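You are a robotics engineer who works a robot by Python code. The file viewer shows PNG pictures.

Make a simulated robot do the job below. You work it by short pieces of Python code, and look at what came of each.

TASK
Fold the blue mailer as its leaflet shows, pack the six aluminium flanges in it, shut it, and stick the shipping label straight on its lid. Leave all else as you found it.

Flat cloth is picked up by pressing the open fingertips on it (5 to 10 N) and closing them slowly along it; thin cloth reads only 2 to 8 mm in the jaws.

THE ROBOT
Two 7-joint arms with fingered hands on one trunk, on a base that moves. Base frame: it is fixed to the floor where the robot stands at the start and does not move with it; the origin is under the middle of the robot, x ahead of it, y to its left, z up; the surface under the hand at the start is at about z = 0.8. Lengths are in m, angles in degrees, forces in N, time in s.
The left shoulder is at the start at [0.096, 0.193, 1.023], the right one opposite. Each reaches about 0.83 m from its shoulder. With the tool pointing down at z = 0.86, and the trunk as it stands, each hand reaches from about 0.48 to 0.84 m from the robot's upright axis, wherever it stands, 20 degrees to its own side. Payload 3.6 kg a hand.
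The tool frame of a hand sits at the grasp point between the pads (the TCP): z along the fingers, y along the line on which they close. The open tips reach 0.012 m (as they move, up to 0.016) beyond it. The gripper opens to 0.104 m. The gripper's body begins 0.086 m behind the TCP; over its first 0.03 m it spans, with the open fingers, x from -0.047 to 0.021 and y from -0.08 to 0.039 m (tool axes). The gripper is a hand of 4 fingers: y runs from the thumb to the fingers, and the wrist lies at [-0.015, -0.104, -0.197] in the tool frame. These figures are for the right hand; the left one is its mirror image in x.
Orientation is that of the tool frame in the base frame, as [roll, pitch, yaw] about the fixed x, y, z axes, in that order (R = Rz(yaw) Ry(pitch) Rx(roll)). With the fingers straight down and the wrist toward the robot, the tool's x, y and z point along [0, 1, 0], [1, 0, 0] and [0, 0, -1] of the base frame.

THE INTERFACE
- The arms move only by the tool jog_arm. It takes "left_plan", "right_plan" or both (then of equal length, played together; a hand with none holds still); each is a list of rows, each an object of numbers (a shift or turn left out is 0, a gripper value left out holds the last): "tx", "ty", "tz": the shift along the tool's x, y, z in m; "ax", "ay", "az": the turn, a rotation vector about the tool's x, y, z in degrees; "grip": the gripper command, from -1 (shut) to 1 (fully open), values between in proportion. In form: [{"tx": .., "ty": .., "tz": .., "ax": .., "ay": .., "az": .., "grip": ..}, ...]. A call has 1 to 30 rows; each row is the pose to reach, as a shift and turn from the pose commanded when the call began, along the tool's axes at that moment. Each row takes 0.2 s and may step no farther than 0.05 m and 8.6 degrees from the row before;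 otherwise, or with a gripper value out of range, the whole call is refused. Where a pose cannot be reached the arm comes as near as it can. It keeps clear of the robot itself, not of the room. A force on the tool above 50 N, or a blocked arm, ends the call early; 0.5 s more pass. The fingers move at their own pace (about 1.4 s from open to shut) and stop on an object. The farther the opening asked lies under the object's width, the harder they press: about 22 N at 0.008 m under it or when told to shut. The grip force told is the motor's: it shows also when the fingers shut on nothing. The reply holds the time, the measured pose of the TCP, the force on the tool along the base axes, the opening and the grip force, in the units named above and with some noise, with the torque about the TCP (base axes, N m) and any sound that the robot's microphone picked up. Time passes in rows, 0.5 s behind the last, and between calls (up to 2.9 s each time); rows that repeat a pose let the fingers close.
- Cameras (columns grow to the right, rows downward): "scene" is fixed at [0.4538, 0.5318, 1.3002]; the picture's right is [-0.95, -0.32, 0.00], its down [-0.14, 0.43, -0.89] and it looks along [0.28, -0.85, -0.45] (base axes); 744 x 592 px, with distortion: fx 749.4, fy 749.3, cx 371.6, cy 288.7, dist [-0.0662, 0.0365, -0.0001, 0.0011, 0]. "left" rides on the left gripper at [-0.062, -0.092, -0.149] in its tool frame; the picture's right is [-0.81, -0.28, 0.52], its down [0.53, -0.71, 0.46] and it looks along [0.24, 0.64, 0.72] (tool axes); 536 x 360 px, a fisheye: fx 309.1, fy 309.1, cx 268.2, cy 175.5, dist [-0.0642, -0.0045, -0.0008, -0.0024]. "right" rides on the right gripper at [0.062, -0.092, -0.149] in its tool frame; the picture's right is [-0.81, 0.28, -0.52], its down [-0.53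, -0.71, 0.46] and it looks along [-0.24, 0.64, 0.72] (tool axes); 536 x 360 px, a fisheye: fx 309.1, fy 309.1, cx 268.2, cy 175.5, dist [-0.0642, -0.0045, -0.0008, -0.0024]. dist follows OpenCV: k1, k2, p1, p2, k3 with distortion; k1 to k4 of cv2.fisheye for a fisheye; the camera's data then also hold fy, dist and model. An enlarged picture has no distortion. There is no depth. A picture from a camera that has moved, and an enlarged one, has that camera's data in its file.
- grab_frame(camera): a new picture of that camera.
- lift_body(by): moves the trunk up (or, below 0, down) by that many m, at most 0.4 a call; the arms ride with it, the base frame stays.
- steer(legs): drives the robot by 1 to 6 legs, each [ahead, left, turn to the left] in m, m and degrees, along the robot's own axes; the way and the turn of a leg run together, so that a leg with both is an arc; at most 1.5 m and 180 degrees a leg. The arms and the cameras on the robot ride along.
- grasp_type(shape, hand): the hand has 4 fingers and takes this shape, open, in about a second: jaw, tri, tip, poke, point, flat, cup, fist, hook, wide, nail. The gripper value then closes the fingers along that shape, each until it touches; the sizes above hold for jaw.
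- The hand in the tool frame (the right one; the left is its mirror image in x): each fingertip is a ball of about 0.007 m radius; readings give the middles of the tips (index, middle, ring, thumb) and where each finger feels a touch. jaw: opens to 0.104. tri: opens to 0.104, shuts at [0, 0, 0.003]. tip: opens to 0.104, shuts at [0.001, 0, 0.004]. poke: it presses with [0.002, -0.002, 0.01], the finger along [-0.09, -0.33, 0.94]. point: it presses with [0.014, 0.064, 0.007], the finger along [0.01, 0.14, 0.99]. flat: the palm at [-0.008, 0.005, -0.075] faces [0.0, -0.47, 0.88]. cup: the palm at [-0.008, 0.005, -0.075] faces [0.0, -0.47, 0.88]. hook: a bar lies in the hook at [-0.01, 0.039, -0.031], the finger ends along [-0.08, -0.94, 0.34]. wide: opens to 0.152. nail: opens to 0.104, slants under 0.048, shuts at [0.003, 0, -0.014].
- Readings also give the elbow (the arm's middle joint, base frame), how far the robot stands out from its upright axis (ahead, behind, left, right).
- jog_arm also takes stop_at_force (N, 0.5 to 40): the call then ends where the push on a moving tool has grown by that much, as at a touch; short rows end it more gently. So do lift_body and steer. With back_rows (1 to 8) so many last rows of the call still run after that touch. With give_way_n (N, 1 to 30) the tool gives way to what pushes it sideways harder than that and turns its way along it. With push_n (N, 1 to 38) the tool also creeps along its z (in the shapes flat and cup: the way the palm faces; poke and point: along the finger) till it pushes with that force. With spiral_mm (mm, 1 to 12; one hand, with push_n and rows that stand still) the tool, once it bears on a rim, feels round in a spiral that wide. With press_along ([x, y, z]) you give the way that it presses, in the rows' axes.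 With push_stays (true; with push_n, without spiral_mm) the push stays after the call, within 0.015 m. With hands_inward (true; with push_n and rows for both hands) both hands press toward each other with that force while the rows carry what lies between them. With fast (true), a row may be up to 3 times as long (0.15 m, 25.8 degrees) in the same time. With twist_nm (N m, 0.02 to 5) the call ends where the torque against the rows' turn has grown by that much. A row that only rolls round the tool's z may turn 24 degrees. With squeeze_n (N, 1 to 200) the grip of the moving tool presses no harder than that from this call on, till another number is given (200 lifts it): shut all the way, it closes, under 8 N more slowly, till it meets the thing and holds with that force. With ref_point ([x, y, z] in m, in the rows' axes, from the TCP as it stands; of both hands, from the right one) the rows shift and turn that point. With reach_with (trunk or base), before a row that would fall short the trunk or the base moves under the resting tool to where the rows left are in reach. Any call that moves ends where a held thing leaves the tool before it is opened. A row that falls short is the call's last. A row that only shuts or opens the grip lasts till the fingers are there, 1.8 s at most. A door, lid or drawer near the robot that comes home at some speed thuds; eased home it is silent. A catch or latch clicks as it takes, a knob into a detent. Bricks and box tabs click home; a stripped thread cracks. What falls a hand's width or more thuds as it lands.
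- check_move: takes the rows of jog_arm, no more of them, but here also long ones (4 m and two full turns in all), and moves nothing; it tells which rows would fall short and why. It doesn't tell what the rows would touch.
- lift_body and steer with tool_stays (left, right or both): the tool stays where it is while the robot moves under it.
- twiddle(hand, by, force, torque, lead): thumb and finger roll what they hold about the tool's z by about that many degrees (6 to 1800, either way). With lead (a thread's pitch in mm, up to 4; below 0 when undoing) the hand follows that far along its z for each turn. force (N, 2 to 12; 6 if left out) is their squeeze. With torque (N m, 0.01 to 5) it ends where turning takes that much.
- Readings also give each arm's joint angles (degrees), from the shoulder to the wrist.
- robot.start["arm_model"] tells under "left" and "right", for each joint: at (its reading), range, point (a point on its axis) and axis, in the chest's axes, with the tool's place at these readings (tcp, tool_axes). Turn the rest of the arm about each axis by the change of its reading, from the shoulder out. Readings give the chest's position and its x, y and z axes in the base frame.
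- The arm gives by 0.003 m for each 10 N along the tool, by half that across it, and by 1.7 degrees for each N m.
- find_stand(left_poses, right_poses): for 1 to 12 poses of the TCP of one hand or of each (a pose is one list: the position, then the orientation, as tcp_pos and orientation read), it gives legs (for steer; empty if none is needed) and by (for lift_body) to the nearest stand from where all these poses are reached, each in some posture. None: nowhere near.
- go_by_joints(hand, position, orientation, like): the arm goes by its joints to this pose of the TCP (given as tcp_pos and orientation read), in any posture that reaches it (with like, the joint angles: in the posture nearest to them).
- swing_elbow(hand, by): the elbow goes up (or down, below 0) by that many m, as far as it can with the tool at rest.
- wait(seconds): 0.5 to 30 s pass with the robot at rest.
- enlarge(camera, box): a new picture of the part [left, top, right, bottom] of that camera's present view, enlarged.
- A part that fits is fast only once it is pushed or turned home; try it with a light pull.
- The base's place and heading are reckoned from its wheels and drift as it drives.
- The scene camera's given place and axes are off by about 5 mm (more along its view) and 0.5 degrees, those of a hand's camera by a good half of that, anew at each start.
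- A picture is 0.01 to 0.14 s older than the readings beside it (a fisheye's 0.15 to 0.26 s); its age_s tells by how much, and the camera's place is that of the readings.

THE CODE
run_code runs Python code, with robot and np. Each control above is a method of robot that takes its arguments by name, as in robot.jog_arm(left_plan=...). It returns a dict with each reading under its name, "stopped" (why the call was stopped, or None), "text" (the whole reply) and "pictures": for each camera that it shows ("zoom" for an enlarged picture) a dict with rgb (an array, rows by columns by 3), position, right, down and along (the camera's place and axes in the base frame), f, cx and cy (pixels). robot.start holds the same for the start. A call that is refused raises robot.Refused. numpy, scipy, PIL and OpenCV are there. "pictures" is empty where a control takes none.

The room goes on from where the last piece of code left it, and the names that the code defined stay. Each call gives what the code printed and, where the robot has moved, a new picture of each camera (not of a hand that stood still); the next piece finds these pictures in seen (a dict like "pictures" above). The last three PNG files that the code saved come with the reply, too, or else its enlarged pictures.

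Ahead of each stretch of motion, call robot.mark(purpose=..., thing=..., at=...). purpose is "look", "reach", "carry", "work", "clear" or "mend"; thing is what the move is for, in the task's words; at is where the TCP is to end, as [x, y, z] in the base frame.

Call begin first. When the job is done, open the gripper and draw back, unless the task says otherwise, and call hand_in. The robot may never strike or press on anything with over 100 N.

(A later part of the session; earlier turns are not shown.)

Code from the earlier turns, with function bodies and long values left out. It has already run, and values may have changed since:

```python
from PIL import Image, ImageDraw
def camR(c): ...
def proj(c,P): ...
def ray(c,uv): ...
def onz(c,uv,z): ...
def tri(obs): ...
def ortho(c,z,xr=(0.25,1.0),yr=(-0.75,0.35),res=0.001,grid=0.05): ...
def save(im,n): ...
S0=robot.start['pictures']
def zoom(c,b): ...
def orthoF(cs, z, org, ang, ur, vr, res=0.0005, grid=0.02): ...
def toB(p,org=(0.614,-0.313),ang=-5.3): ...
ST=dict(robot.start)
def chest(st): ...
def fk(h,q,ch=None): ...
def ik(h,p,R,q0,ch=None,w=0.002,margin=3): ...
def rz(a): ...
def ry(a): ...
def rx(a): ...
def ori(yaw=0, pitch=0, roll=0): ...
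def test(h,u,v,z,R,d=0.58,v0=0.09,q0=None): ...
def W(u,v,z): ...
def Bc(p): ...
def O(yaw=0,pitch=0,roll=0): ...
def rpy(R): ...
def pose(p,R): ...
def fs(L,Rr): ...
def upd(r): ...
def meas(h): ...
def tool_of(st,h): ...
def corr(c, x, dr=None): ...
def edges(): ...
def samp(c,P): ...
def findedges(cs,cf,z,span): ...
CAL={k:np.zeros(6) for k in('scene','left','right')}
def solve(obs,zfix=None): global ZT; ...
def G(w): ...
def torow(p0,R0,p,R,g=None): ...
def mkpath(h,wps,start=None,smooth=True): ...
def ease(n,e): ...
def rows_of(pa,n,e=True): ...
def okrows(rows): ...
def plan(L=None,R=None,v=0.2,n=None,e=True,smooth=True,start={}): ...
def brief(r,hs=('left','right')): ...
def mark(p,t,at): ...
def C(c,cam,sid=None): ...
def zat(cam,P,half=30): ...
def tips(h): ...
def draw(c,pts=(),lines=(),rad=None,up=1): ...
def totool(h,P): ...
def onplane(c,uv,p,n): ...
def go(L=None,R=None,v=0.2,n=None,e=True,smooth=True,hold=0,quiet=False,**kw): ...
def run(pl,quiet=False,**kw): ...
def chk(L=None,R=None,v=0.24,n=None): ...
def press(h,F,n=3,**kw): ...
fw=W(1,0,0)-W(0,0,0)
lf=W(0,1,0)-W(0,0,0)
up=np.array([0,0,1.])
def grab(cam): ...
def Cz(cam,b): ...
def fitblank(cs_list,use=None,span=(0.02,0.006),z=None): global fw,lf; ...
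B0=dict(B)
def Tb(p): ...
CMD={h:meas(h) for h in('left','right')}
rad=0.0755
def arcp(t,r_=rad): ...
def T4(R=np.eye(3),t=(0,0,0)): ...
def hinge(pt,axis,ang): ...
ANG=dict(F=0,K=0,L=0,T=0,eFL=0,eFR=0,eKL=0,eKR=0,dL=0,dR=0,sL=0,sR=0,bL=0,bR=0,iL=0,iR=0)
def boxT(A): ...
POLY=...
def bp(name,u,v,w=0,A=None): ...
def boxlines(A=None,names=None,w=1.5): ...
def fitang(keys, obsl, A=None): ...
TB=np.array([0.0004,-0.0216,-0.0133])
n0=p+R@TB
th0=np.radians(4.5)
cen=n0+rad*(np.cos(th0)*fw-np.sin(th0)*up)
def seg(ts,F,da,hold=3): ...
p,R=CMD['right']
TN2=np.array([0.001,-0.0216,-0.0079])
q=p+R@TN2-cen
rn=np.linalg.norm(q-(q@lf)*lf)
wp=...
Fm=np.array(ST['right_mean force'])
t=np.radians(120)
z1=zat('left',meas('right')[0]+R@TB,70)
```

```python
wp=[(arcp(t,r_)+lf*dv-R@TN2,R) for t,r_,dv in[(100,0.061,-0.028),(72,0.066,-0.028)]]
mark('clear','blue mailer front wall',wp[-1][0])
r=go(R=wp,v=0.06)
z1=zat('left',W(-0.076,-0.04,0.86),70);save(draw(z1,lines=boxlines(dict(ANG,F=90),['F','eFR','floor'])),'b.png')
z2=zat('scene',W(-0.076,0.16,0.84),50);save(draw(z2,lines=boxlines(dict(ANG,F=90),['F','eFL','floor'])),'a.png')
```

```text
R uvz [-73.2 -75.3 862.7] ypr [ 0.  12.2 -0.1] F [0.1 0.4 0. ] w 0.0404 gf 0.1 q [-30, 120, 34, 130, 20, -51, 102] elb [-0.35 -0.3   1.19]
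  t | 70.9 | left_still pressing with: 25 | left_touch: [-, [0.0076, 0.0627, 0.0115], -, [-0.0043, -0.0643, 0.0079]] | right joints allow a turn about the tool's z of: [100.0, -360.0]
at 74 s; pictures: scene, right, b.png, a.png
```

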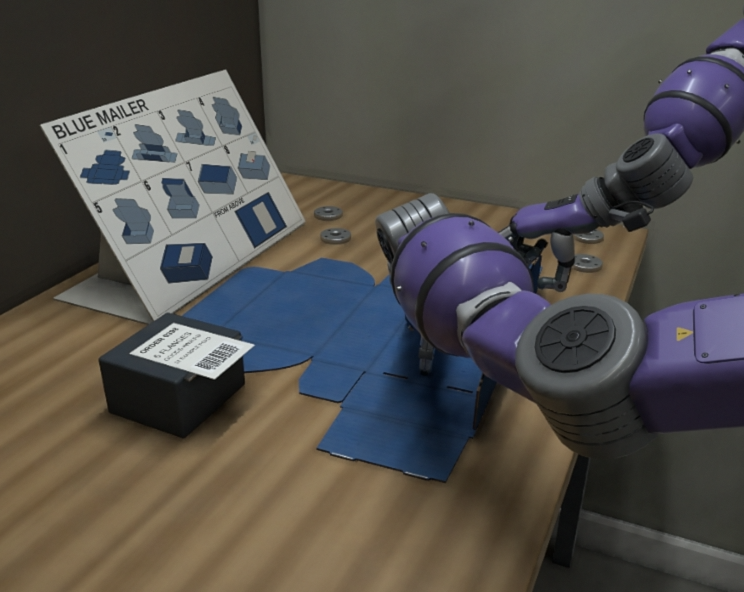

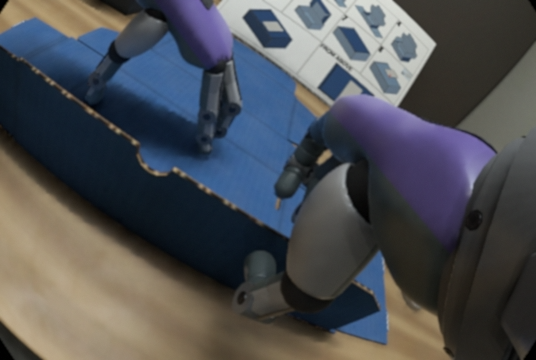

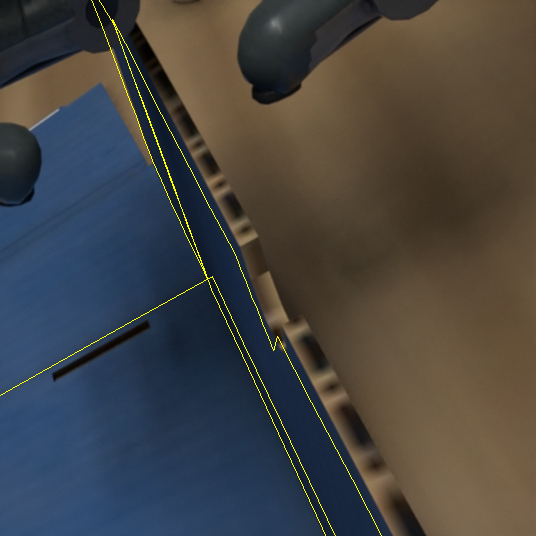

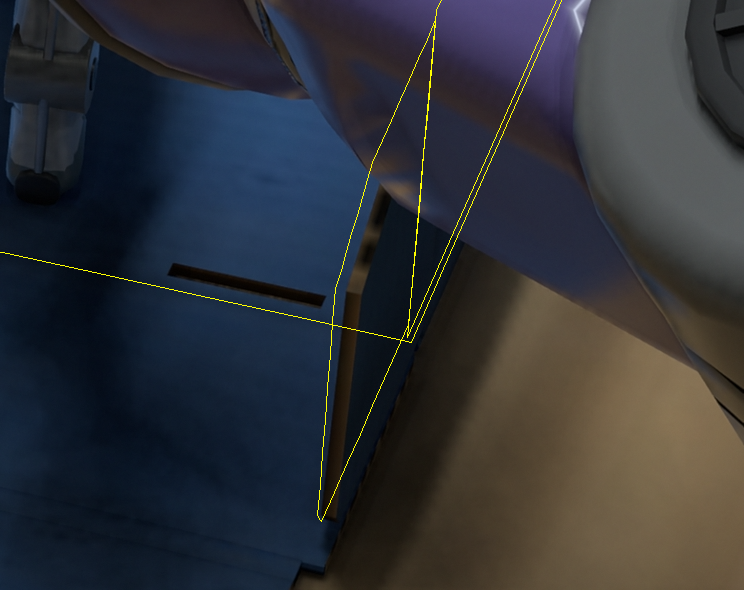

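```python
ANG['F']=88
def chain(pts,rs,step=0.012):
    out=[]
    for i in range(len(pts)-1):
        a_,b_=np.array(pts[i],float),np.array(pts[i+1],float); n=max(2,int(np.linalg.norm(b_-a_)/step)+1)
        for t in np.linspace(0,1,n): out.append(np.r_[a_+(b_-a_)*t,rs[i]+(rs[i+1]-rs[i])*t])
    return out
def hand_spheres(h,shape='jaw',w=0.104):
    S=[];tags=[]
    def add(tag,pts,rs,step=0.008):
        c=chain(pts,rs,step); S.extend(c); tags.extend([tag]*len(c))
    y=w/2+0.007
    if shape=='nail':
        add('index',[(.003,y,-.014),(.004,y+.017,-.021),(.005,y+.027,-.04),(.008,.028,-.078)],[.007,.008,.009,.011])
        add('thumb',[(.001,-y,-.015),(.001,-y-.018,-.028),(0,-.047,-.06),(0,-.042,-.10)],[.007,.009,.012,.02])
        add('curl',[(-.009,-.003,-.0476),(-.01,.013,-.036),(-.011,.036,-.042),(-.011,.028,-.078)],[.007,.008,.009,.011])
        add('curl',[(-.025,-.008,-.0546),(-.027,.008,-.042),(-.029,.033,-.046),(-.032,.024,-.08)],[.007,.008,.009,.011])
    elif shape=='point':
        add('index',[(.014,.063,0),(.013,.058,-.022),(.012,.05,-.042),(.008,.028,-.078)],[.007,.008,.009,.011])
        add('thumb',[(-.005,-.01,-.045),(-.003,-.03,-.05),(0,-.04,-.07),(0,-.042,-.10)],[.007,.009,.012,.02])
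        add('curl',[(-.009,-.003,-.0476),(-.01,.013,-.036),(-.011,.036,-.042),(-.011,.028,-.078)],[.007,.008,.009,.011])
        add('curl',[(-.025,-.008,-.0546),(-.027,.008,-.042),(-.029,.033,-.046),(-.032,.024,-.08)],[.007,.008,.009,.011])
    else:
        for nm,x,x2,z in(('index',.006,.008,.003),('middle',-.011,-.011,.004),('ring',-.028,-.034,0)):
            add(nm,[(x,y,z),(x,y*0.9+.008,z-.018),((x+x2)/2,y*0.65+.022,z-.04),(x2,.028,-.078)],[.007,.008,.009,.011])
        add('thumb',[(0,-y,.002),(0,-y*0.85-.006,-.024),(0,-y*0.45-.022,-.06),(0,-.042,-.10)],[.007,.009,.012,.02])
    for x in(.007,-.012,-.031): add('palm',[(x,.022,-.086),(x,-.015,-.112),(x*0.7-.004,-.05,-.135)],[.015,.017,.02],.015)
    add('wrist',[(-.015,-.062,-.141),(-.015,-.085,-.172)],[.034,.036],.02)
    add('cam',[(.062,-.092,-.149),(.064,-.10,-.16)],[.02,.02])
    S=np.array(S)
    if h=='left': S[:,0]*=-1
    return S,tags
def arm_spheres(h,p,R,q=None,shape='jaw',w=0.104,ch=None):
    S,tags=hand_spheres(h,shape,w); S=S.copy(); S[:,:3]=S[:,:3]@R.T+p; S=list(S); tags=list(tags)
    if q is not None:
        _,_,pts,ax=fk(h,q,ch); wr,el,sh=pts[5],pts[3],pts[1]; d=(el-wr)/np.linalg.norm(el-wr)
        for t in(-.02,.02): S.append(np.r_[wr+ax[5]*t,.045]); tags.append('drum')
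        S.append(np.r_[wr+d*.115,.072]); tags.append('fore')
        S.append(np.r_[wr+d*.2,.05]); tags.append('fore')
        for t in(-.02,.02): S.append(np.r_[el+ax[3]*t,.066]); tags.append('elbow')
        for t in(.3,.6): S.append(np.r_[el+(sh-el)*t,.06]); tags.append('upper')
    return np.array(S),tags
def drawS(c,Ss):
    im=Image.fromarray(c['rgb']); d=ImageDraw.Draw(im)
    for S in Ss:
        for s in S:
            u=proj(c,s[:3]); rr=s[3]*c['f']/np.linalg.norm(s[:3]-c['position'])
            if abs(u).max()<3000: d.ellipse([u[0]-rr,u[1]-rr,u[0]+rr,u[1]+rr],outline=(255,255,0))
    return np.array(im)
Ss=[arm_spheres('left',*meas('left'),ST['left_joint angles'],'jaw',.098)[0],arm_spheres('right',*meas('right'),ST['right_joint angles'],'nail',.04)[0]]
save(drawS(Cz('scene',[360,20,744,470]),Ss),'a.png')
save(drawS(Cz('right',[0,0,30,360]),Ss[:1]),'b.png')
save(drawS(Cz('left',[330,0,536,100]),Ss[1:]),'c.png')
```

```text
at 78 s; pictures: a.png, b.png, c.png
```

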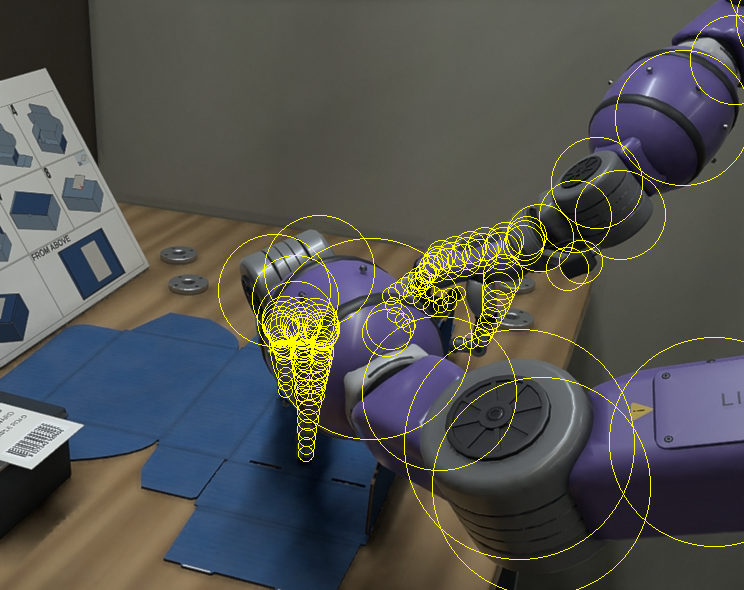

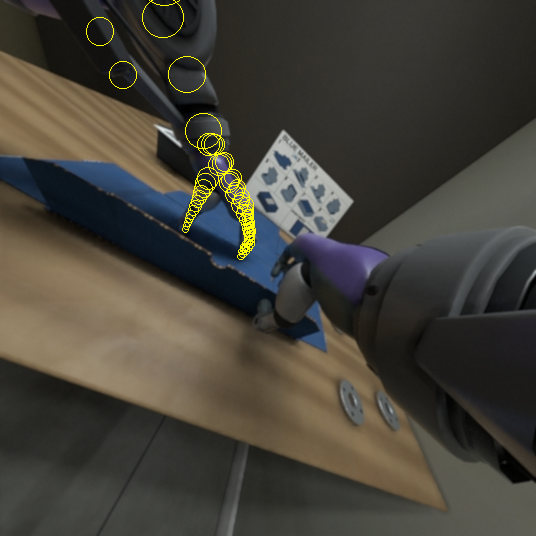

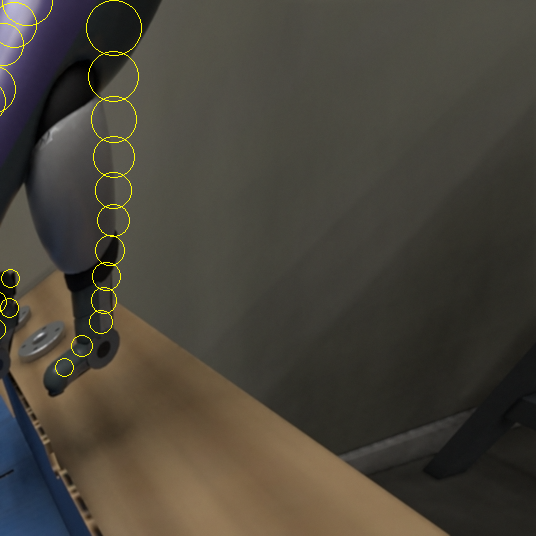

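```python
def arm_spheres(h,p,R,q=None,shape='jaw',w=0.104,ch=None):
    S,tags=hand_spheres(h,shape,w); S=S.copy(); S[:,:3]=S[:,:3]@R.T+p; S=list(S); tags=list(tags)
    if q is not None:
        _,_,pts,ax=fk(h,q,ch); wr,el,sh=pts[5],pts[3],pts[1]; d=(pts[4]-wr)/np.linalg.norm(pts[4]-wr)
        for t in(-.018,.018): S.append(np.r_[wr+ax[5]*t,.042]); tags.append('drum')
        S.append(np.r_[wr+d*.115,.064]); tags.append('fore')
        S.append(np.r_[wr+d*.2,.045]); tags.append('fore')
        for t in(-.018,.018): S.append(np.r_[el+ax[3]*t,.06]); tags.append('elbow')
        for t in(.3,.6): S.append(np.r_[el+(sh-el)*t,.058]); tags.append('upper')
    return np.array(S),tags
def polydist(Q,poly):
    poly=np.array(poly)/1000; a_=poly; b_=np.roll(poly,-1,0); X=Q[:,None,:2]
    t=np.clip(((X-a_)*(b_-a_)).sum(-1)/((b_-a_)**2).sum(-1),0,1); d=np.linalg.norm(X-(a_+t[...,None]*(b_-a_)),axis=-1).min(1)
    cr=((a_[:,1]>X[...,1])!=(b_[:,1]>X[...,1]))&(X[...,0]<(b_[:,0]-a_[:,0])*(X[...,1]-a_[:,1])/(b_[:,1]-a_[:,1]+1e-12)+a_[:,0])
    d=np.where(cr.sum(1)%2==1,0,d); return np.hypot(d,Q[:,2])
def boxdist(P,lo,hi): return np.linalg.norm(np.maximum(np.maximum(np.array(lo)-P,P-np.array(hi)),0),axis=1)
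ZTAB=0.799
def clear(S,tags,A,lim=0.01,skip=()):
    T=boxT(A); out={}
    def rep(n,d):
        for i in np.where(d<lim)[0]:
            k=(tags[i],n)
            if k not in skip and tags[i] not in skip and n not in skip: out[k]=min(out.get(k,9),round(d[i]*1000))
    for n in POLY: rep(n,polydist((S[:,:3]-T[n][:3,3])@T[n][:3,:3],POLY[n])-S[:,3]-0.0015)
    P=(S[:,:3]-np.r_[B0['org'],0])@rz(B0['ang'])
    rep('table',boxdist(P,[-.187,-.53,.76],[.65,.6,ZTAB])-S[:,3])
    rep('wall',P[:,1]+0.525-S[:,3]-0.02)
    rep('disp',boxdist(P,[.195,.195,.79],[.33,.32,.868])-S[:,3])
    # leaflet: leaning board from u=0.38
    Q=(P-[.378,0,.8])@ry(LEAN); rep('leaflet',boxdist(Q,[0,-.29,0],[.006,.135,.31])-S[:,3])
    return {f'{a_}/{b_}':int(v) for (a_,b_),v in out.items()}
LEAN=30
def chest_at(du=0,dv=0,dz=0):
    cp,cR=chest(ST); return cp+fw*du+lf*dv+up*dz,cR
def sim(h,seq,shape='jaw',ch=None,q0=None,lim=0.008,skip=(),every=1):
    q=np.array(ST[h+'_joint angles'] if q0 is None else q0,float)
    for i,(p,R,w,A) in enumerate(seq):
        q,e,ea=ik(h,p,R,q,ch); S,tags=arm_spheres(h,p,R,q,shape,w,ch)
        if i%every==0 or e>0.002: print(i,(Bc(p)*1000).round(0),'' if e<0.002 else 'SHORT %.0f mm'%(e*1000),q.round(0).astype(int).tolist(),clear(S,tags,A,lim,skip))
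    return q
# leaflet lean from its top corner
P,e=tri([(C(S0['scene'],'scene'),(41,125)),(corr(S0['left'],CAL['left']),(339,10))]); 
c=C(S0['scene'],'scene'); bl=onz(c,(150,318),0.802); br=onz(c,(305,223),0.802); print(Tb(bl),Tb(br))
for uv,b_ in(((41,125),bl),((226,70),br)):
    n=np.cross(br-bl,[0,0,1]); tl=onplane(c,uv,b_,(br-bl)/np.linalg.norm(br-bl)); print(Tb(tl),np.degrees(np.arctan2((Tb(tl)-Tb(b_))[0],tl[2]-b_[2])),np.linalg.norm(tl-b_))
print('robot',Bc(np.r_[ST['robot x, y, heading'][:2],0]))
IN=np.array([0.003,0.0235,-0.006])
ch=chest_at(0.14,-0.04)
seq=[]
for K,L_,pit in[(0,0,-8),(15,8,10),(30,15,25),(45,18,35),(60,20,35),(75,20,30),(90,20,25),(105,20,15),(123,20,5)]:
    A=dict(ANG,K=K,L=L_,dR=L_/2); R=O(-15,pit); seq.append((bp('dR',282,-137,0,A)-R@IN,R,0.044,A))
q=sim('right',seq,'nail',ch,q0=[100,40,-40,40,70,-40,0],skip=(('index','dR'),))
```

```text
[0.408  0.1188 0.802 ] [ 0.3812 -0.2847  0.802 ]
[0.5586 0.1088 1.0558] 30.69561048521074 0.2952912896649814
[ 0.5341 -0.2949  1.0614] 30.512189823817835 0.30122152516158496
robot [-0.5705  0.1668  0.    ]
0 [ 258. -134.  798.]  [95, 28, -58, 56, 43, -68, 37] {'thumb/dR': 8, 'index/table': 2}
1 [ 246. -134.  863.]  [89, 39, -56, 85, 28, -69, 53] {}
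2 [ 212. -135.  918.]  [83, 48, -53, 107, 13, -72, 64] {}
3 [ 168. -135.  954.]  [77, 55, -52, 122, 3, -75, 72] {}
4 [ 115. -135.  977.]  [76, 61, -50, 135, 5, -82, 74] {}
5 [  61. -135.  986.] SHORT 13 mm [75, 64, -43, 141, 18, -89, 71] {}
6 [   7. -135.  982.] SHORT 37 mm [75, 64, -34, 141, 36, -96, 66] {}
7 [ -44. -134.  966.] SHORT 43 mm [72, 66, -26, 141, 53, -101, 64] {}
8 [ -95. -134.  930.] SHORT 49 mm [58, 70, -16, 141, 64, -99, 63] {}
at 78 s; pictures: none, as the robot has not moved
```

```python
LEAN=30.6
IC=np.array([0.001,0.029,-0.0144])
for du,dv in((0.13,-0.02),):
    ch=chest_at(du,dv); print('stand',du,dv)
    seq=[]
    for K,L_,pit,yaw in[(0,0,-8,-15),(15,8,10,-15),(30,15,22,-15),(45,20,32,-15),(62,22,38,-15)]:
        A=dict(ANG,K=K,L=L_,dR=L_/2); R=O(yaw,pit); seq.append((bp('dR',282,-137,0,A)-R@IN,R,0.044,A))
    for K,L_,pit,yaw in[(25,0,0,-10),(45,18,15,0),(65,20,20,15),(85,20,15,35),(105,20,10,45),(123,20,0,50)]:
        A=dict(ANG,K=K,L=L_,dR=L_*0.6); R=O(yaw,pit); seq.append((bp('dR',264,-145,-9,A)-R@IC,R,0.044,A))
    q=sim('right',seq,'nail',ch,q0=[100,40,-40,40,70,-40,0])
    A=dict(ANG,K=123,L=20)
    sim('left',[(*meas('left'),0.1,ANG),(W(0.0,0.225,0.814),O(-30,0),0.1,A),(W(0.0,0.225,0.814),O(-10,0),0.1,A)],'jaw',ch,lim=0.02)
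```

```text
stand 0.13 -0.02
0 [ 258. -134.  798.]  [96, 27, -58, 49, 45, -65, 33] {'index/dR': 1, 'thumb/dR': 8, 'index/table': 2}
1 [ 246. -134.  863.]  [89, 40, -55, 81, 30, -66, 50] {'index/dR': 1}
2 [ 211. -135.  919.]  [85, 49, -52, 102, 19, -70, 60] {'index/dR': 1}
3 [ 163. -135.  957.]  [79, 57, -50, 120, 9, -73, 69] {'index/dR': 1}
4 [ 104. -135.  979.]  [73, 66, -49, 135, 2, -77, 77] {'index/dR': 1}
5 [ 221. -141.  858.]  [88, 39, -48, 79, 40, -72, 36] {'index/dR': 1, 'thumb/dR': 7, 'curl/dR': 4}
6 [ 158. -147.  932.]  [79, 59, -42, 109, 42, -64, 40] {'index/dR': 0, 'curl/dR': 0}
7 [  97. -153.  958.]  [73, 78, -41, 120, 58, -43, 30] {'index/dR': 0, 'curl/dR': -1}
8 [  35. -161.  963.]  [72, 90, -41, 118, 101, -39, -15] {'index/dR': -1, 'curl/dR': 3}
9 [ -25. -165.  947.]  [74, 99, -48, 122, 118, -40, -35] {'index/dR': -1}
10 [ -72. -169.  918.]  [71, 102, -49, 127, 113, -45, -34] {'index/dR': -1}
0 [ 21.  35. 812.]  [85, 20, -68, 100, 59, -64, -3] {'index/floor': 1, 'middle/floor': 0, 'ring/floor': 4, 'thumb/floor': -1, 'ring/K': 9, 'index/table': 4, 'middle/table': 4, 'ring/table': 8, 'thumb/table': 3}
1 [ -0. 225. 814.]  [66, 47, -53, 131, 35, -76, 39] {'index/eKL': -6, 'middle/eKL': 9, 'index/sL': 2, 'middle/sL': 7, 'index/bL': 2, 'middle/bL': 2, 'ring/bL': 9, 'index/iL': 5, 'middle/iL': 1, 'ring/iL': 5, 'thumb/iL': 3, 'index/table': 5, 'middle/table': 4, 'ring/table': 8, 'thumb/table': 6}
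2 [ -0. 225. 814.]  [64, 40, -54, 133, 22, -92, 57] {'index/eKL': 9, 'index/sL': 9, 'index/bL': 5, 'middle/bL': 9, 'index/iL': 2, 'middle/iL': 1, 'ring/iL': 5, 'thumb/iL': 3, 'index/table': 5, 'middle/table': 4, 'ring/table': 8, 'thumb/table': 6}
at 78 s; pictures: none, as the robot has not moved
```

```python
R1=O(-15,-8); 
mark('reach','blue mailer back wall and lid',bp('dR',290,-139,0)-R1@IN)
p,R=CMD['right']
r=go(R=[(p+up*0.035-fw*0.002,O(-2,8)),(W(-0.02,-0.10,0.925),O(-8,3)),(W(0.07,-0.115,0.90),O(-13,-4),G(0.044))],v=0.2)
r=upd(robot.steer(legs=[[0.13,-0.015,0]],tool_stays='left')); brief(r); print(ST['robot x, y, heading'],ST['chest position'],ST['stands out'])
CMD={h:meas(h) for h in('left','right')}
cr=[Cz('right',b) for b in ([60,0,300,200],[200,30,400,230])]
save(draw(cr[0],lines=boxlines()),'a.png');save(draw(cr[1],lines=boxlines()),'b.png')
save(draw(Cz('scene',[170,200,600,500]),lines=boxlines()),'c.png')
```

```text
R uvz [  69.9 -114.7  899.3] ypr [-12.9  -4.2  -0.1] F [ 0.2 -0.4  0. ] w 0.0432 gf 0.0 q [-38, 139, 50, 83, 80, -47, 61] elb [-0.27 -0.22  1.21]
  t | 80.2 | left_still pressing with: 25 | left_touch: [-, [0.0076, 0.0622, 0.0109], -, [-0.0035, -0.0638, 0.0084]] | right joints allow a turn about the tool's z of: [40.0, -80.0]
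L uvz [ 18.2  35.3 812.2] ypr [-75.9   1.5   0.5] F [-1.9  1.6 26.6] w 0.0936 gf 0.0 q [87, 21, -71, 101, 61, -62, -2] elb [-0.1   0.41  0.96]
R uvz [ 199.8 -133.7  899.5] ypr [-12.9  -4.2  -0.1] F [ 0.4 -0.7  0.4] w 0.0432 gf 0.0 q [-37, 139, 50, 83, 80, -47, 61] elb [-0.13 -0.24  1.2 ]
  t | 84.0 | left_still pressing with: 25 | left_touch: [-, [0.0082, 0.0617, 0.0113], -, [-0.005, -0.0637, 0.0082]]
[0.1922, -0.1418, -4.7] [0.2515, -0.1473, 1.1387] [0.72, 0.271, 0.342, 0.457]
at 87 s; pictures: scene, right, a.png, b.png, c.png
```

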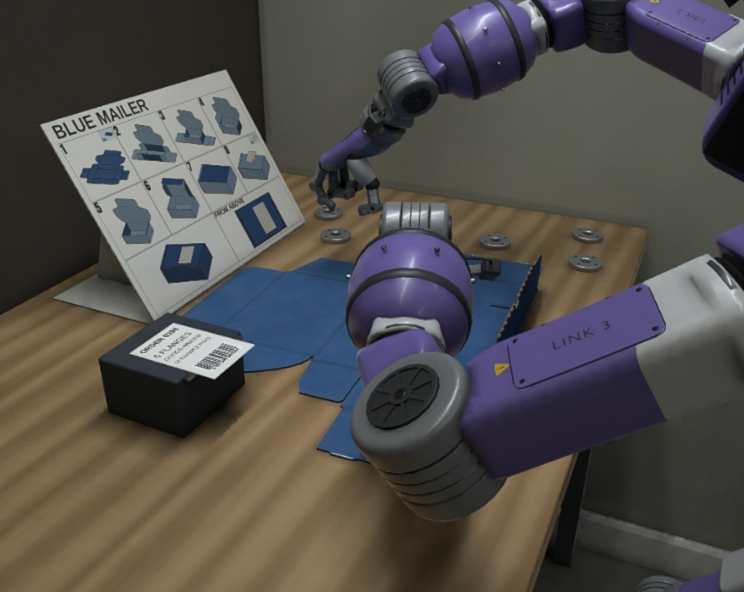

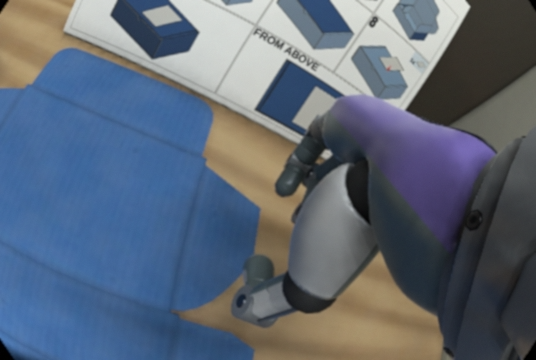

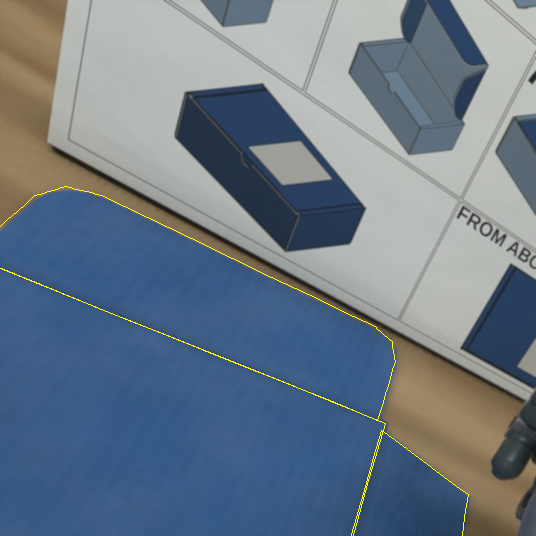

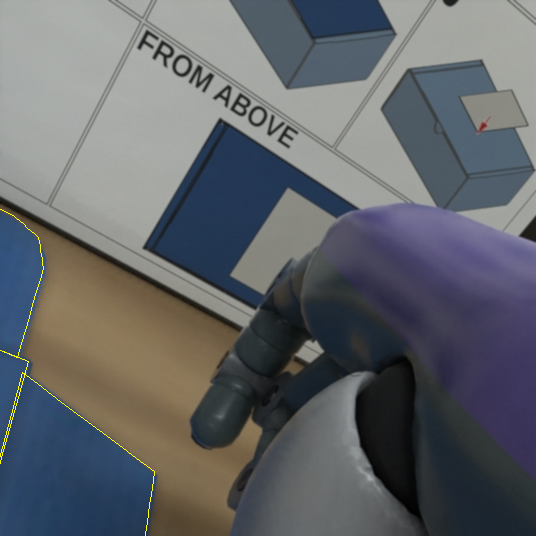

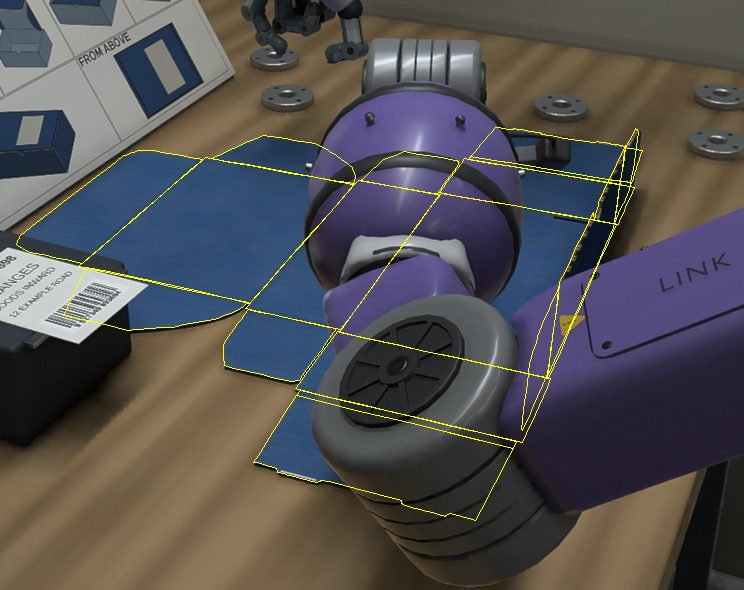

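```python
R1=O(-15,-8); nd=0.949*fw-0.316*lf
e0=bp('dR',281.7,-137,0); e0[2]=ZTAB
tg=e0+nd*0.009+up*0.006-R1@IN
seqw=[(tg+up*0.03-fw*0.004,R1),(tg,R1)]
chk(R=seqw+[(bp('dR',282,-137,0,dict(ANG,K=K,L=20))-O(-15,pit)@IN,O(-15,pit)) for K,pit in((25,20),(45,32),(62,38))])
r=go(R=seqw,v=0.13)
r=go(R=[(tg-up*0.014,R1)],v=0.015,e=False,stop_at_force=2)
p,R=meas('right'); print('nail',Bc(p+R@IN)*1000,ST['right_fingertips'])
r=go(R=[(p-nd*0.018,R1)],v=0.02,e=False,stop_at_force=3.5)
p,R=meas('right'); print('nail',Bc(p+R@IN)*1000,ST['right_fingertips'])
z1=zat('right',p+R@IN,35); save(draw(z1,[p+R@IN],boxlines(names=['dR','L'])),'a.png')
z1=zat('scene',p+R@IN,30); save(z1['rgb'],'b.png')
```

```text
['right hand would fall short: row 2, 3 (row 2: joint 1, 2 at its end (1 is at the shoulder); short by 0.005 m and 0.0 degrees; another posture of the arm reaches the last pose; with reach_with the robot looks for a place from which the rows are in reach)']
R uvz [ 257.7 -139.1  843.2] ypr [-14.5  -7.4   0.3] F [0.8 0.  0.6] w 0.0433 gf 0.1 q [-66, 147, 88, 55, 70, -58, 41] elb [-0.1 -0.2  1.1]
  t | 90.2 | left_still pressing with: 25 | left_touch: [-, [0.009, 0.0617, 0.0114], -, [-0.0039, -0.0646, 0.0084]] | right hand out of reach, approached as far as the arm can: row 4 (row 4: joint 1, 2 at its end (1 is at the shoulder); short by 0.013 m and 1.0 degrees) | right joints allow a turn about the tool's z of: [0.0, -30.0]
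R uvz [ 256.6 -137.4  833.6] ypr [-14.5  -7.3   0.3] F [-0.4 -0.2  0.5] w 0.0433 gf 0.0 q [-66, 147, 87, 55, 70, -57, 42] elb [-0.1  -0.21  1.09]
  t | 91.6 | left_still pressing with: 25 | left_touch: [-, [0.0091, 0.0621, 0.0121], -, [-0.0046, -0.0648, 0.0083]] | right hand out of reach, approached as far as the arm can: row 4 (row 4: joint 1, 2 at its end (1 is at the shoulder); short by 0.004 m and 0.0 degrees) | right joints allow a turn about the tool's z of: [0.0, -30.0]
nail [ 280.6106 -140.5715  836.581 ] [[0.0013, 0.029, -0.0139], [-0.0094, -0.0032, -0.0476], [-0.0249, -0.0078, -0.0546], [0.002, -0.029, -0.0155]]
R uvz [ 239.  -131.9  833.7] ypr [-15.1  -7.6  -0.1] F [-1.3 -0.3  0.4] w 0.0433 gf 0.1 q [-61, 145, 75, 62, 73, -54, 49] elb [-0.11 -0.21  1.11]
  t | 93.5 | left_still pressing with: 25 | left_touch: [-, [0.0086, 0.0623, 0.0117], -, [-0.004, -0.0645, 0.0089]] | right joints allow a turn about the tool's z of: [10.0, -40.0]
nail [ 263.0881 -135.2825  836.534 ] [[0.0013, 0.029, -0.0139], [-0.0094, -0.0032, -0.0476], [-0.0249, -0.0078, -0.0546], [0.002, -0.029, -0.0155]]
at 96 s; pictures: scene, right, a.png, b.png
```

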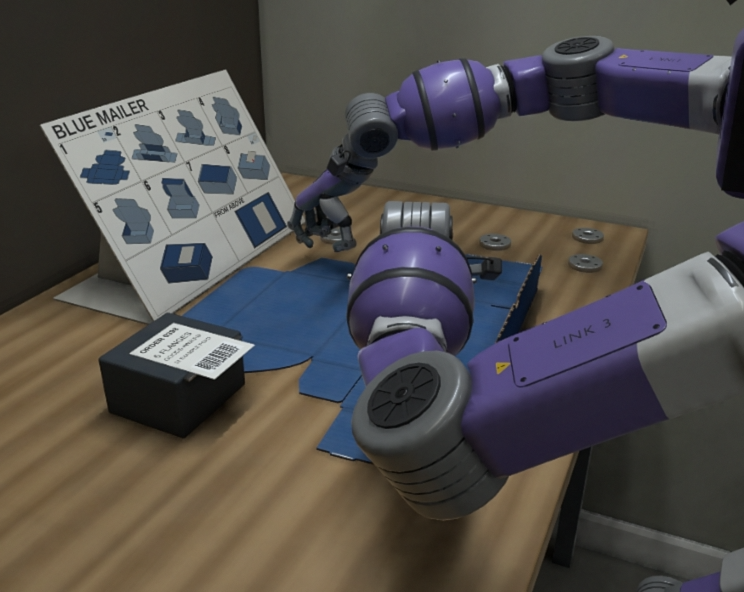

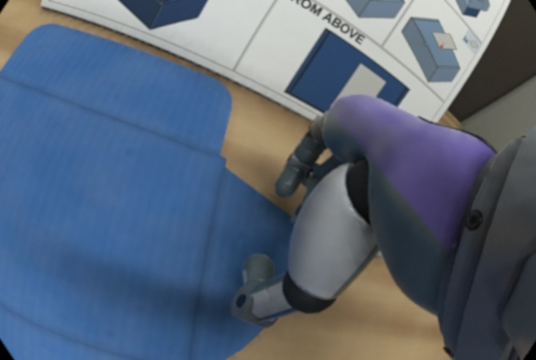

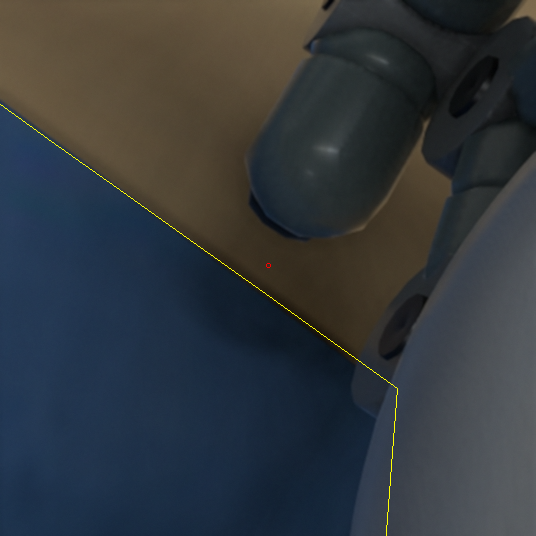

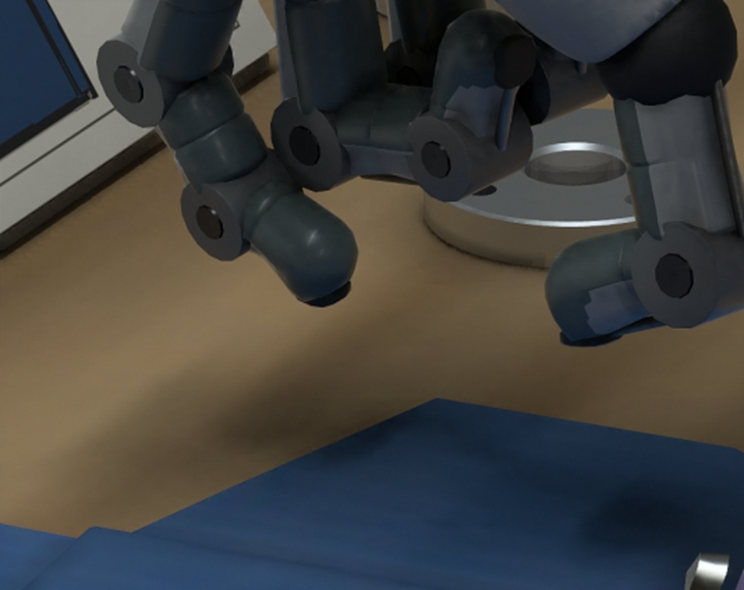

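```python
def jpath(h,qa,qb,n=15,shape='nail',A=None,verbose=False):
    pa=fk(h,qa)[0];pb=fk(h,qb)[0]; dev=0;zmin=9;vmin=9;bad={};dl=9
    SL=arm_spheres('left',*meas('left'),ST['left_joint angles'],'jaw',.1)[0]
    for t in np.linspace(0,1,n):
        q=qa+(qb-qa)*t; p,R,pts,_=fk(h,q); S,tags=arm_spheres(h,p,R,q,shape,.044)
        d=pb-pa; s=np.clip((p-pa)@d/(d@d+1e-9),0,1); dev=max(dev,np.linalg.norm(p-pa-s*d)); zmin=min(zmin,p[2])
        vmin=min(vmin,min(Tb(x[:3])[1]-x[3] for x in S)); bad.update(clear(S,tags,A or ANG,0.02))
        dl=min(dl,(np.linalg.norm(S[:,None,:3]-SL[None,:,:3],axis=-1)-S[:,None,3]-SL[None,:,3]).min())
        if verbose: print(round(t,2),Bc(p).round(3),q.round(0))
    return dict(dev=round(dev,3),zmin=round(zmin,3),vmin=round(vmin,3),dleft=round(dl,3),bad=bad)
qn=np.array(ST['right_joint angles'])
pB=W(0.25,-0.135,0.87)
for P in[(0.2,-0.14,0.92,-10),(0.1,-0.2,0.95,0),(0.0,-0.25,0.97,10),(-0.02,-0.30,0.97,20)]:
    qa,e,_=ik('right',W(*P[:3]),O(P[3],0),qn); print('via',P,qa.round(0),round(e,4))
    for q0 in([96,27,-58,49,45,-65,33],[120,40,-90,60,70,-50,40]):
        qb,e,_=ik('right',pB,R1,np.array(q0,float)); print('   to',qb.round(0),jpath('right',qa,qb))
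    qb,e,_=ik('right',W(*P[:3]),O(P[3],0),np.array([100,60,-60,110,60,-50,30.])); print('   same',qb.round(0),jpath('right',qa,qb))
```

```text
via (0.2, -0.14, 0.92, -10) [-52. 130.  77.  88.  65. -58.  55.] 0.0
   to [100.  31. -57.  59.  47. -75.  35.] {'dev': np.float64(0.483), 'zmin': np.float64(0.754), 'vmin': np.float64(-0.616), 'dleft': np.float64(0.157), 'bad': {'index/wall': -25, 'thumb/wall': -18, 'curl/wall': -33, 'palm/wall': -37, 'wrist/wall': 6, 'drum/wall': 1, 'fore/wall': 2, 'index/table': 9, 'thumb/table': -7, 'curl/table': -5, 'palm/table': 9}}
   to [117.  35. -94.  59.  71. -61.  43.] {'dev': np.float64(0.452), 'zmin': np.float64(0.735), 'vmin': np.float64(-0.59), 'dleft': np.float64(0.157), 'bad': {'index/wall': -20, 'curl/wall': -30, 'palm/wall': -34, 'thumb/wall': -10, 'wrist/wall': 5, 'drum/wall': -5, 'fore/wall': 9, 'index/table': 9, 'thumb/table': -7, 'curl/table': -9, 'palm/table': -9, 'thumb/iR': 9, 'thumb/eKR': 6, 'index/dR': 9}}
   same [104.  49. -67.  88.  52. -73.  46.] {'dev': np.float64(0.396), 'zmin': np.float64(0.847), 'vmin': np.float64(-0.537), 'dleft': np.float64(0.157), 'bad': {'index/wall': -5, 'curl/wall': -12, 'palm/wall': 9}}
via (0.1, -0.2, 0.95, 0) [-49. 106.  81. 108.  71. -59.  38.] 0.0
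   to [100.  31. -57.  59.  47. -75.  35.] {'dev': np.float64(0.302), 'zmin': np.float64(0.755), 'vmin': np.float64(-0.529), 'dleft': np.float64(0.166), 'bad': {'curl/wall': 9, 'palm/wall': 9, 'index/wall': 7, 'wrist/wall': 9, 'drum/wall': 9, 'index/table': -8, 'thumb/table': 0, 'curl/table': 4, 'palm/table': 9, 'thumb/iR': 9, 'thumb/eKR': 9, 'index/dR': 9}}
   to [117.  35. -94.  59.  71. -61.  43.] {'dev': np.float64(0.258), 'zmin': np.float64(0.741), 'vmin': np.float64(-0.487), 'dleft': np.float64(0.14), 'bad': {'palm/wall': 9, 'index/table': 9, 'thumb/table': -5, 'curl/table': -6, 'palm/table': -3, 'thumb/iR': -5, 'thumb/bR': 9, 'thumb/eKR': 1, 'index/dR': 9, 'thumb/dR': 5, 'curl/dR': 4}}
   same [100.  72. -62. 108.  67. -68.  34.] {'dev': np.float64(0.144), 'zmin': np.float64(0.931), 'vmin': np.float64(-0.433), 'dleft': np.float64(0.198), 'bad': {}}
via (0.0, -0.25, 0.97, 10) [-50.  85.  88. 118.  85. -61.  13.] 0.0
   to [100.  31. -57.  59.  47. -75.  35.] {'dev': np.float64(0.206), 'zmin': np.float64(0.756), 'vmin': np.float64(-0.476), 'dleft': np.float64(0.152), 'bad': {'index/table': -8, 'thumb/table': 5, 'curl/table': 8, 'palm/table': 9, 'thumb/iR': -10, 'curl/iR': 9, 'thumb/eKR': 8, 'index/dR': 2}}
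   to [117.  35. -94.  59.  71. -61.  43.] {'dev': np.float64(0.177), 'zmin': np.float64(0.751), 'vmin': np.float64(-0.454), 'dleft': np.float64(0.103), 'bad': {'index/table': 9, 'thumb/table': 2, 'curl/table': -1, 'index/iR': 9, 'thumb/iR': -4, 'curl/iR': 9, 'palm/table': 3, 'thumb/sR': -2, 'thumb/bR': -9, 'palm/iR': 9, 'thumb/eKR': 9, 'curl/bR': 9, 'thumb/floor': 9, 'index/eKR': 9, 'curl/eKR': -4, 'palm/eKR': 9, 'index/dR': 9, 'thumb/K': 2, 'thumb/L': -1, 'curl/dR': -4, 'palm/dR': 9, 'index/L': 9, 'curl/L': 9, 'thumb/dR': -1}}
   same [ 99.  95. -63. 118.  87. -58.  13.] {'dev': np.float64(0.037), 'zmin': np.float64(0.966), 'vmin': np.float64(-0.435), 'dleft': np.float64(0.209), 'bad': {}}
via (-0.02, -0.3, 0.97, 20) [-48.  81.  87. 108.  99. -62. -14.] 0.0
   to [100.  31. -57.  59.  47. -75.  35.] {'dev': np.float64(0.199), 'zmin': np.float64(0.744), 'vmin': np.float64(-0.503), 'dleft': np.float64(0.15), 'bad': {'drum/wall': 9, 'index/table': -8, 'thumb/table': 1, 'curl/table': 3, 'palm/table': 6, 'thumb/iR': -11, 'thumb/eKR': 3, 'thumb/sR': 9, 'thumb/bR': 9, 'index/dR': 9, 'thumb/dR': 9, 'curl/dR': 9}}
   to [117.  35. -94.  59.  71. -61.  43.] {'dev': np.float64(0.181), 'zmin': np.float64(0.745), 'vmin': np.float64(-0.483), 'dleft': np.float64(0.101), 'bad': {'index/table': 9, 'thumb/iR': -7, 'thumb/table': 1, 'curl/table': -2, 'index/iR': 9, 'curl/iR': 9, 'palm/table': 0, 'thumb/sR': -3, 'thumb/bR': -12, 'palm/iR': 7, 'index/eKR': 9, 'thumb/eKR': 9, 'palm/eKR': 6, 'thumb/floor': 9, 'thumb/K': 1, 'curl/eKR': -4, 'index/dR': 9, 'palm/dR': 5, 'curl/K': 9, 'index/L': 9, 'curl/dR': -6, 'thumb/L': -2, 'curl/L': 9, 'thumb/dR': -1}}
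   same [103. 100. -68. 108. 103. -57. -15.] {'dev': np.float64(0.07), 'zmin': np.float64(0.961), 'vmin': np.float64(-0.437), 'dleft': np.float64(0.219), 'bad': {}}
at 96 s; pictures: none, as the robot has not moved
```

```python
via=W(0.06,-0.205,0.955); Rv=O(0,0)
qa,e,_=ik('right',via,Rv,qn); pb=W(0.075,-0.195,0.955); qb,e,_=ik('right',pb,Rv,np.array([100,70,-62,108,67,-68,34.])); print(qa.round(0),qb.round(0),jpath('right',qa,qb))
mark('mend','blue mailer back wall and lid',pb)
r=go(R=[(W(0.18,-0.15,0.89),O(-10,-5)),(via,Rv)],v=0.22)
qa=np.array(ST['right_joint angles']); j=jpath('right',qa,qb); print(j)
if j['dev']<0.12 and not j['bad']:
    r=upd(robot.go_by_joints(hand='right',position=[float(x) for x in pb],orientation=[float(x) for x in rpy(Rv)],like=[float(x) for x in qb])); brief(r,['right']); CMD['right']=meas('right')
```

```text
[-50.  99.  83. 116.  71. -62.  38.] [100.  76. -62. 114.  67. -69.  37.] {'dev': np.float64(0.083), 'zmin': np.float64(0.941), 'vmin': np.float64(-0.434), 'dleft': np.float64(0.193), 'bad': {}}
R uvz [  60.6 -204.1  955.5] ypr [ 0.   0.3 -0.2] F [-0.2  0.1 -0.1] w 0.0433 gf 0.0 q [-34, 100, 68, 116, 72, -60, 40] elb [-0.3  -0.35  1.15]
  t | 98.9 | left_still pressing with: 25 | left_touch: [-, [0.0073, 0.0621, 0.0125], -, [-0.0042, -0.0635, 0.0088]] | right joints allow a turn about the tool's z of: [150.0, -190.0]
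{'dev': np.float64(0.079), 'zmin': np.float64(0.933), 'vmin': np.float64(-0.434), 'dleft': np.float64(0.188), 'bad': {}}
R uvz [  74.4 -195.   955.5] ypr [-0.1 -0.1 -0. ] F [-0.1 -0.1  0.4] w 0.0433 gf 0.0 q [97, 76, -58, 114, 67, -70, 36] elb [-0.28 -0.34  1.1 ]
  t | 104.1 | left_still pressing with: 25 | left_touch: [-, [0.0075, 0.0619, 0.0108], -, [-0.0036, -0.0638, 0.0079]]
at 104 s; pictures: scene, right
```

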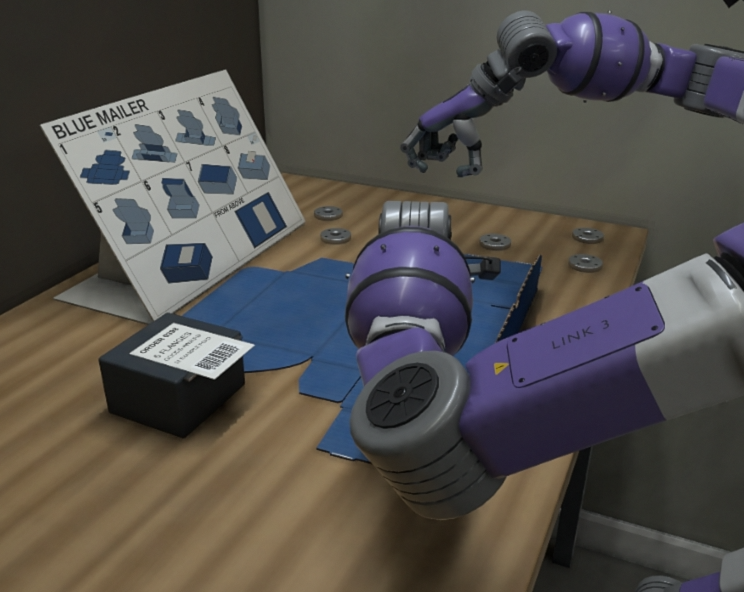

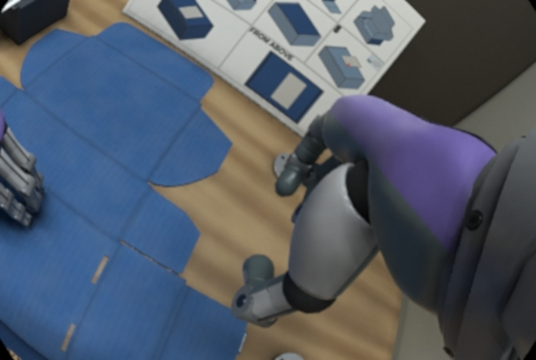

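```python
class Halt(Exception): pass
def go(L=None,R=None,v=0.2,n=None,e=True,smooth=True,hold=0,quiet=False,gate=True,**kw):
    pl=plan(L,R,v,n,e,smooth,CMD)
    if gate:
        t=robot.check_move(**pl)['text']
        if 'every row is in reach' not in t: raise Halt(t)
    for k in pl: pl[k]=pl[k]+[pl[k][-1]]*hold
    r=run(pl,quiet,**kw)
    if r['stopped'] and 'stop_at_force' not in kw: raise Halt(r['stopped'])
    return r
def touch(h,d,dist,F=2,v=0.015,R=None):
    p,R0=CMD[h]; r=go(**{h[0].upper():[(p+d*dist,R0 if R is None else R)]},v=v,e=False,stop_at_force=F)
    if not r['stopped']: raise Halt('no touch')
    return r
mark('reach','blue mailer back wall and lid',tg-up*0.006)
r=go(R=[(tg+up*0.045-fw*0.012,R1),(tg,R1)],v=0.2)
r=touch('right',-up,0.014)
p,R=meas('right'); print('nail',Bc(p+R@IN)*1000,ST['right_fingertips'])
r=touch('right',-nd,0.018,3.5,0.02)
p,R=meas('right'); print('nail',Bc(p+R@IN)*1000,ST['right_fingertips'])
z1=zat('right',p+R@IN,35); save(draw(z1,[p+R@IN],boxlines(names=['dR','L'])),'a.png')
z1=zat('scene',p+R@IN,30); save(z1['rgb'],'b.png')
```

```text
R uvz [ 266.7 -136.9  802.3] ypr [-15.   -8.    0.1] F [-0.4  0.6 -0.3] w 0.0433 gf 0.0 q [100, 26, -64, 45, 51, -62, 32] elb [-0.1  -0.17  1.04]
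  t | 107.8 | left_still pressing with: 25 | left_touch: [-, [0.0076, 0.062, 0.0111], -, [-0.0041, -0.063, 0.0078]] | right joints allow a turn about the tool's z of: [40.0, -30.0]
R uvz [ 268.1 -136.4  797.9] ypr [-15.   -7.8   0.2] F [-0.   0.6  1.4] w 0.0433 gf 0.0 q [100, 25, -64, 43, 51, -61, 31] elb [-0.1  -0.17  1.03]
  t | 109.8 | left_still pressing with: 25 | left_touch: [-, [0.008, 0.0614, 0.0117], -, [-0.0039, -0.0626, 0.0084]] | right_touch: [[0.0049, 0.025, -0.0062], -, -, -] | right joints allow a turn about the tool's z of: [30.0, -30.0] | stopped in row 4 (right hand): the force on the tool changed by as much as was asked; the commanded pose now lies on the row's line, as far along as the tool got
nail [ 292.1704 -139.77    800.6656] [[0.0013, 0.029, -0.0139], [-0.0094, -0.0032, -0.0476], [-0.0249, -0.0078, -0.0546], [0.0018, -0.0297, -0.0148]]
R uvz [ 253.9 -131.8  798.9] ypr [-15.1  -7.4   0.1] F [ 2.2 -1.1  1.6] w 0.0442 gf 0.1 q [97, 30, -64, 53, 49, -64, 37] elb [-0.11 -0.19  1.03]
  t | 112.2 | left_still pressing with: 25 | left_touch: [-, [0.0083, 0.0622, 0.0118], -, [-0.004, -0.0636, 0.0093]] | right_touch: [[-0.0006, 0.0262, -0.0085], -, -, -] | right joints allow a turn about the tool's z of: [40.0, -40.0] | stopped in row 5 (right hand): the force on the tool changed by as much as was asked; the commanded pose now lies on the row's line, as far along as the tool got
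nail [ 277.8921 -135.2071  801.8286] [[0.0016, 0.0305, -0.0139], [-0.0094, -0.0032, -0.0476], [-0.0249, -0.0078, -0.0546], [0.0018, -0.0297, -0.0148]]
at 115 s; pictures: scene, right, a.png, b.png
```

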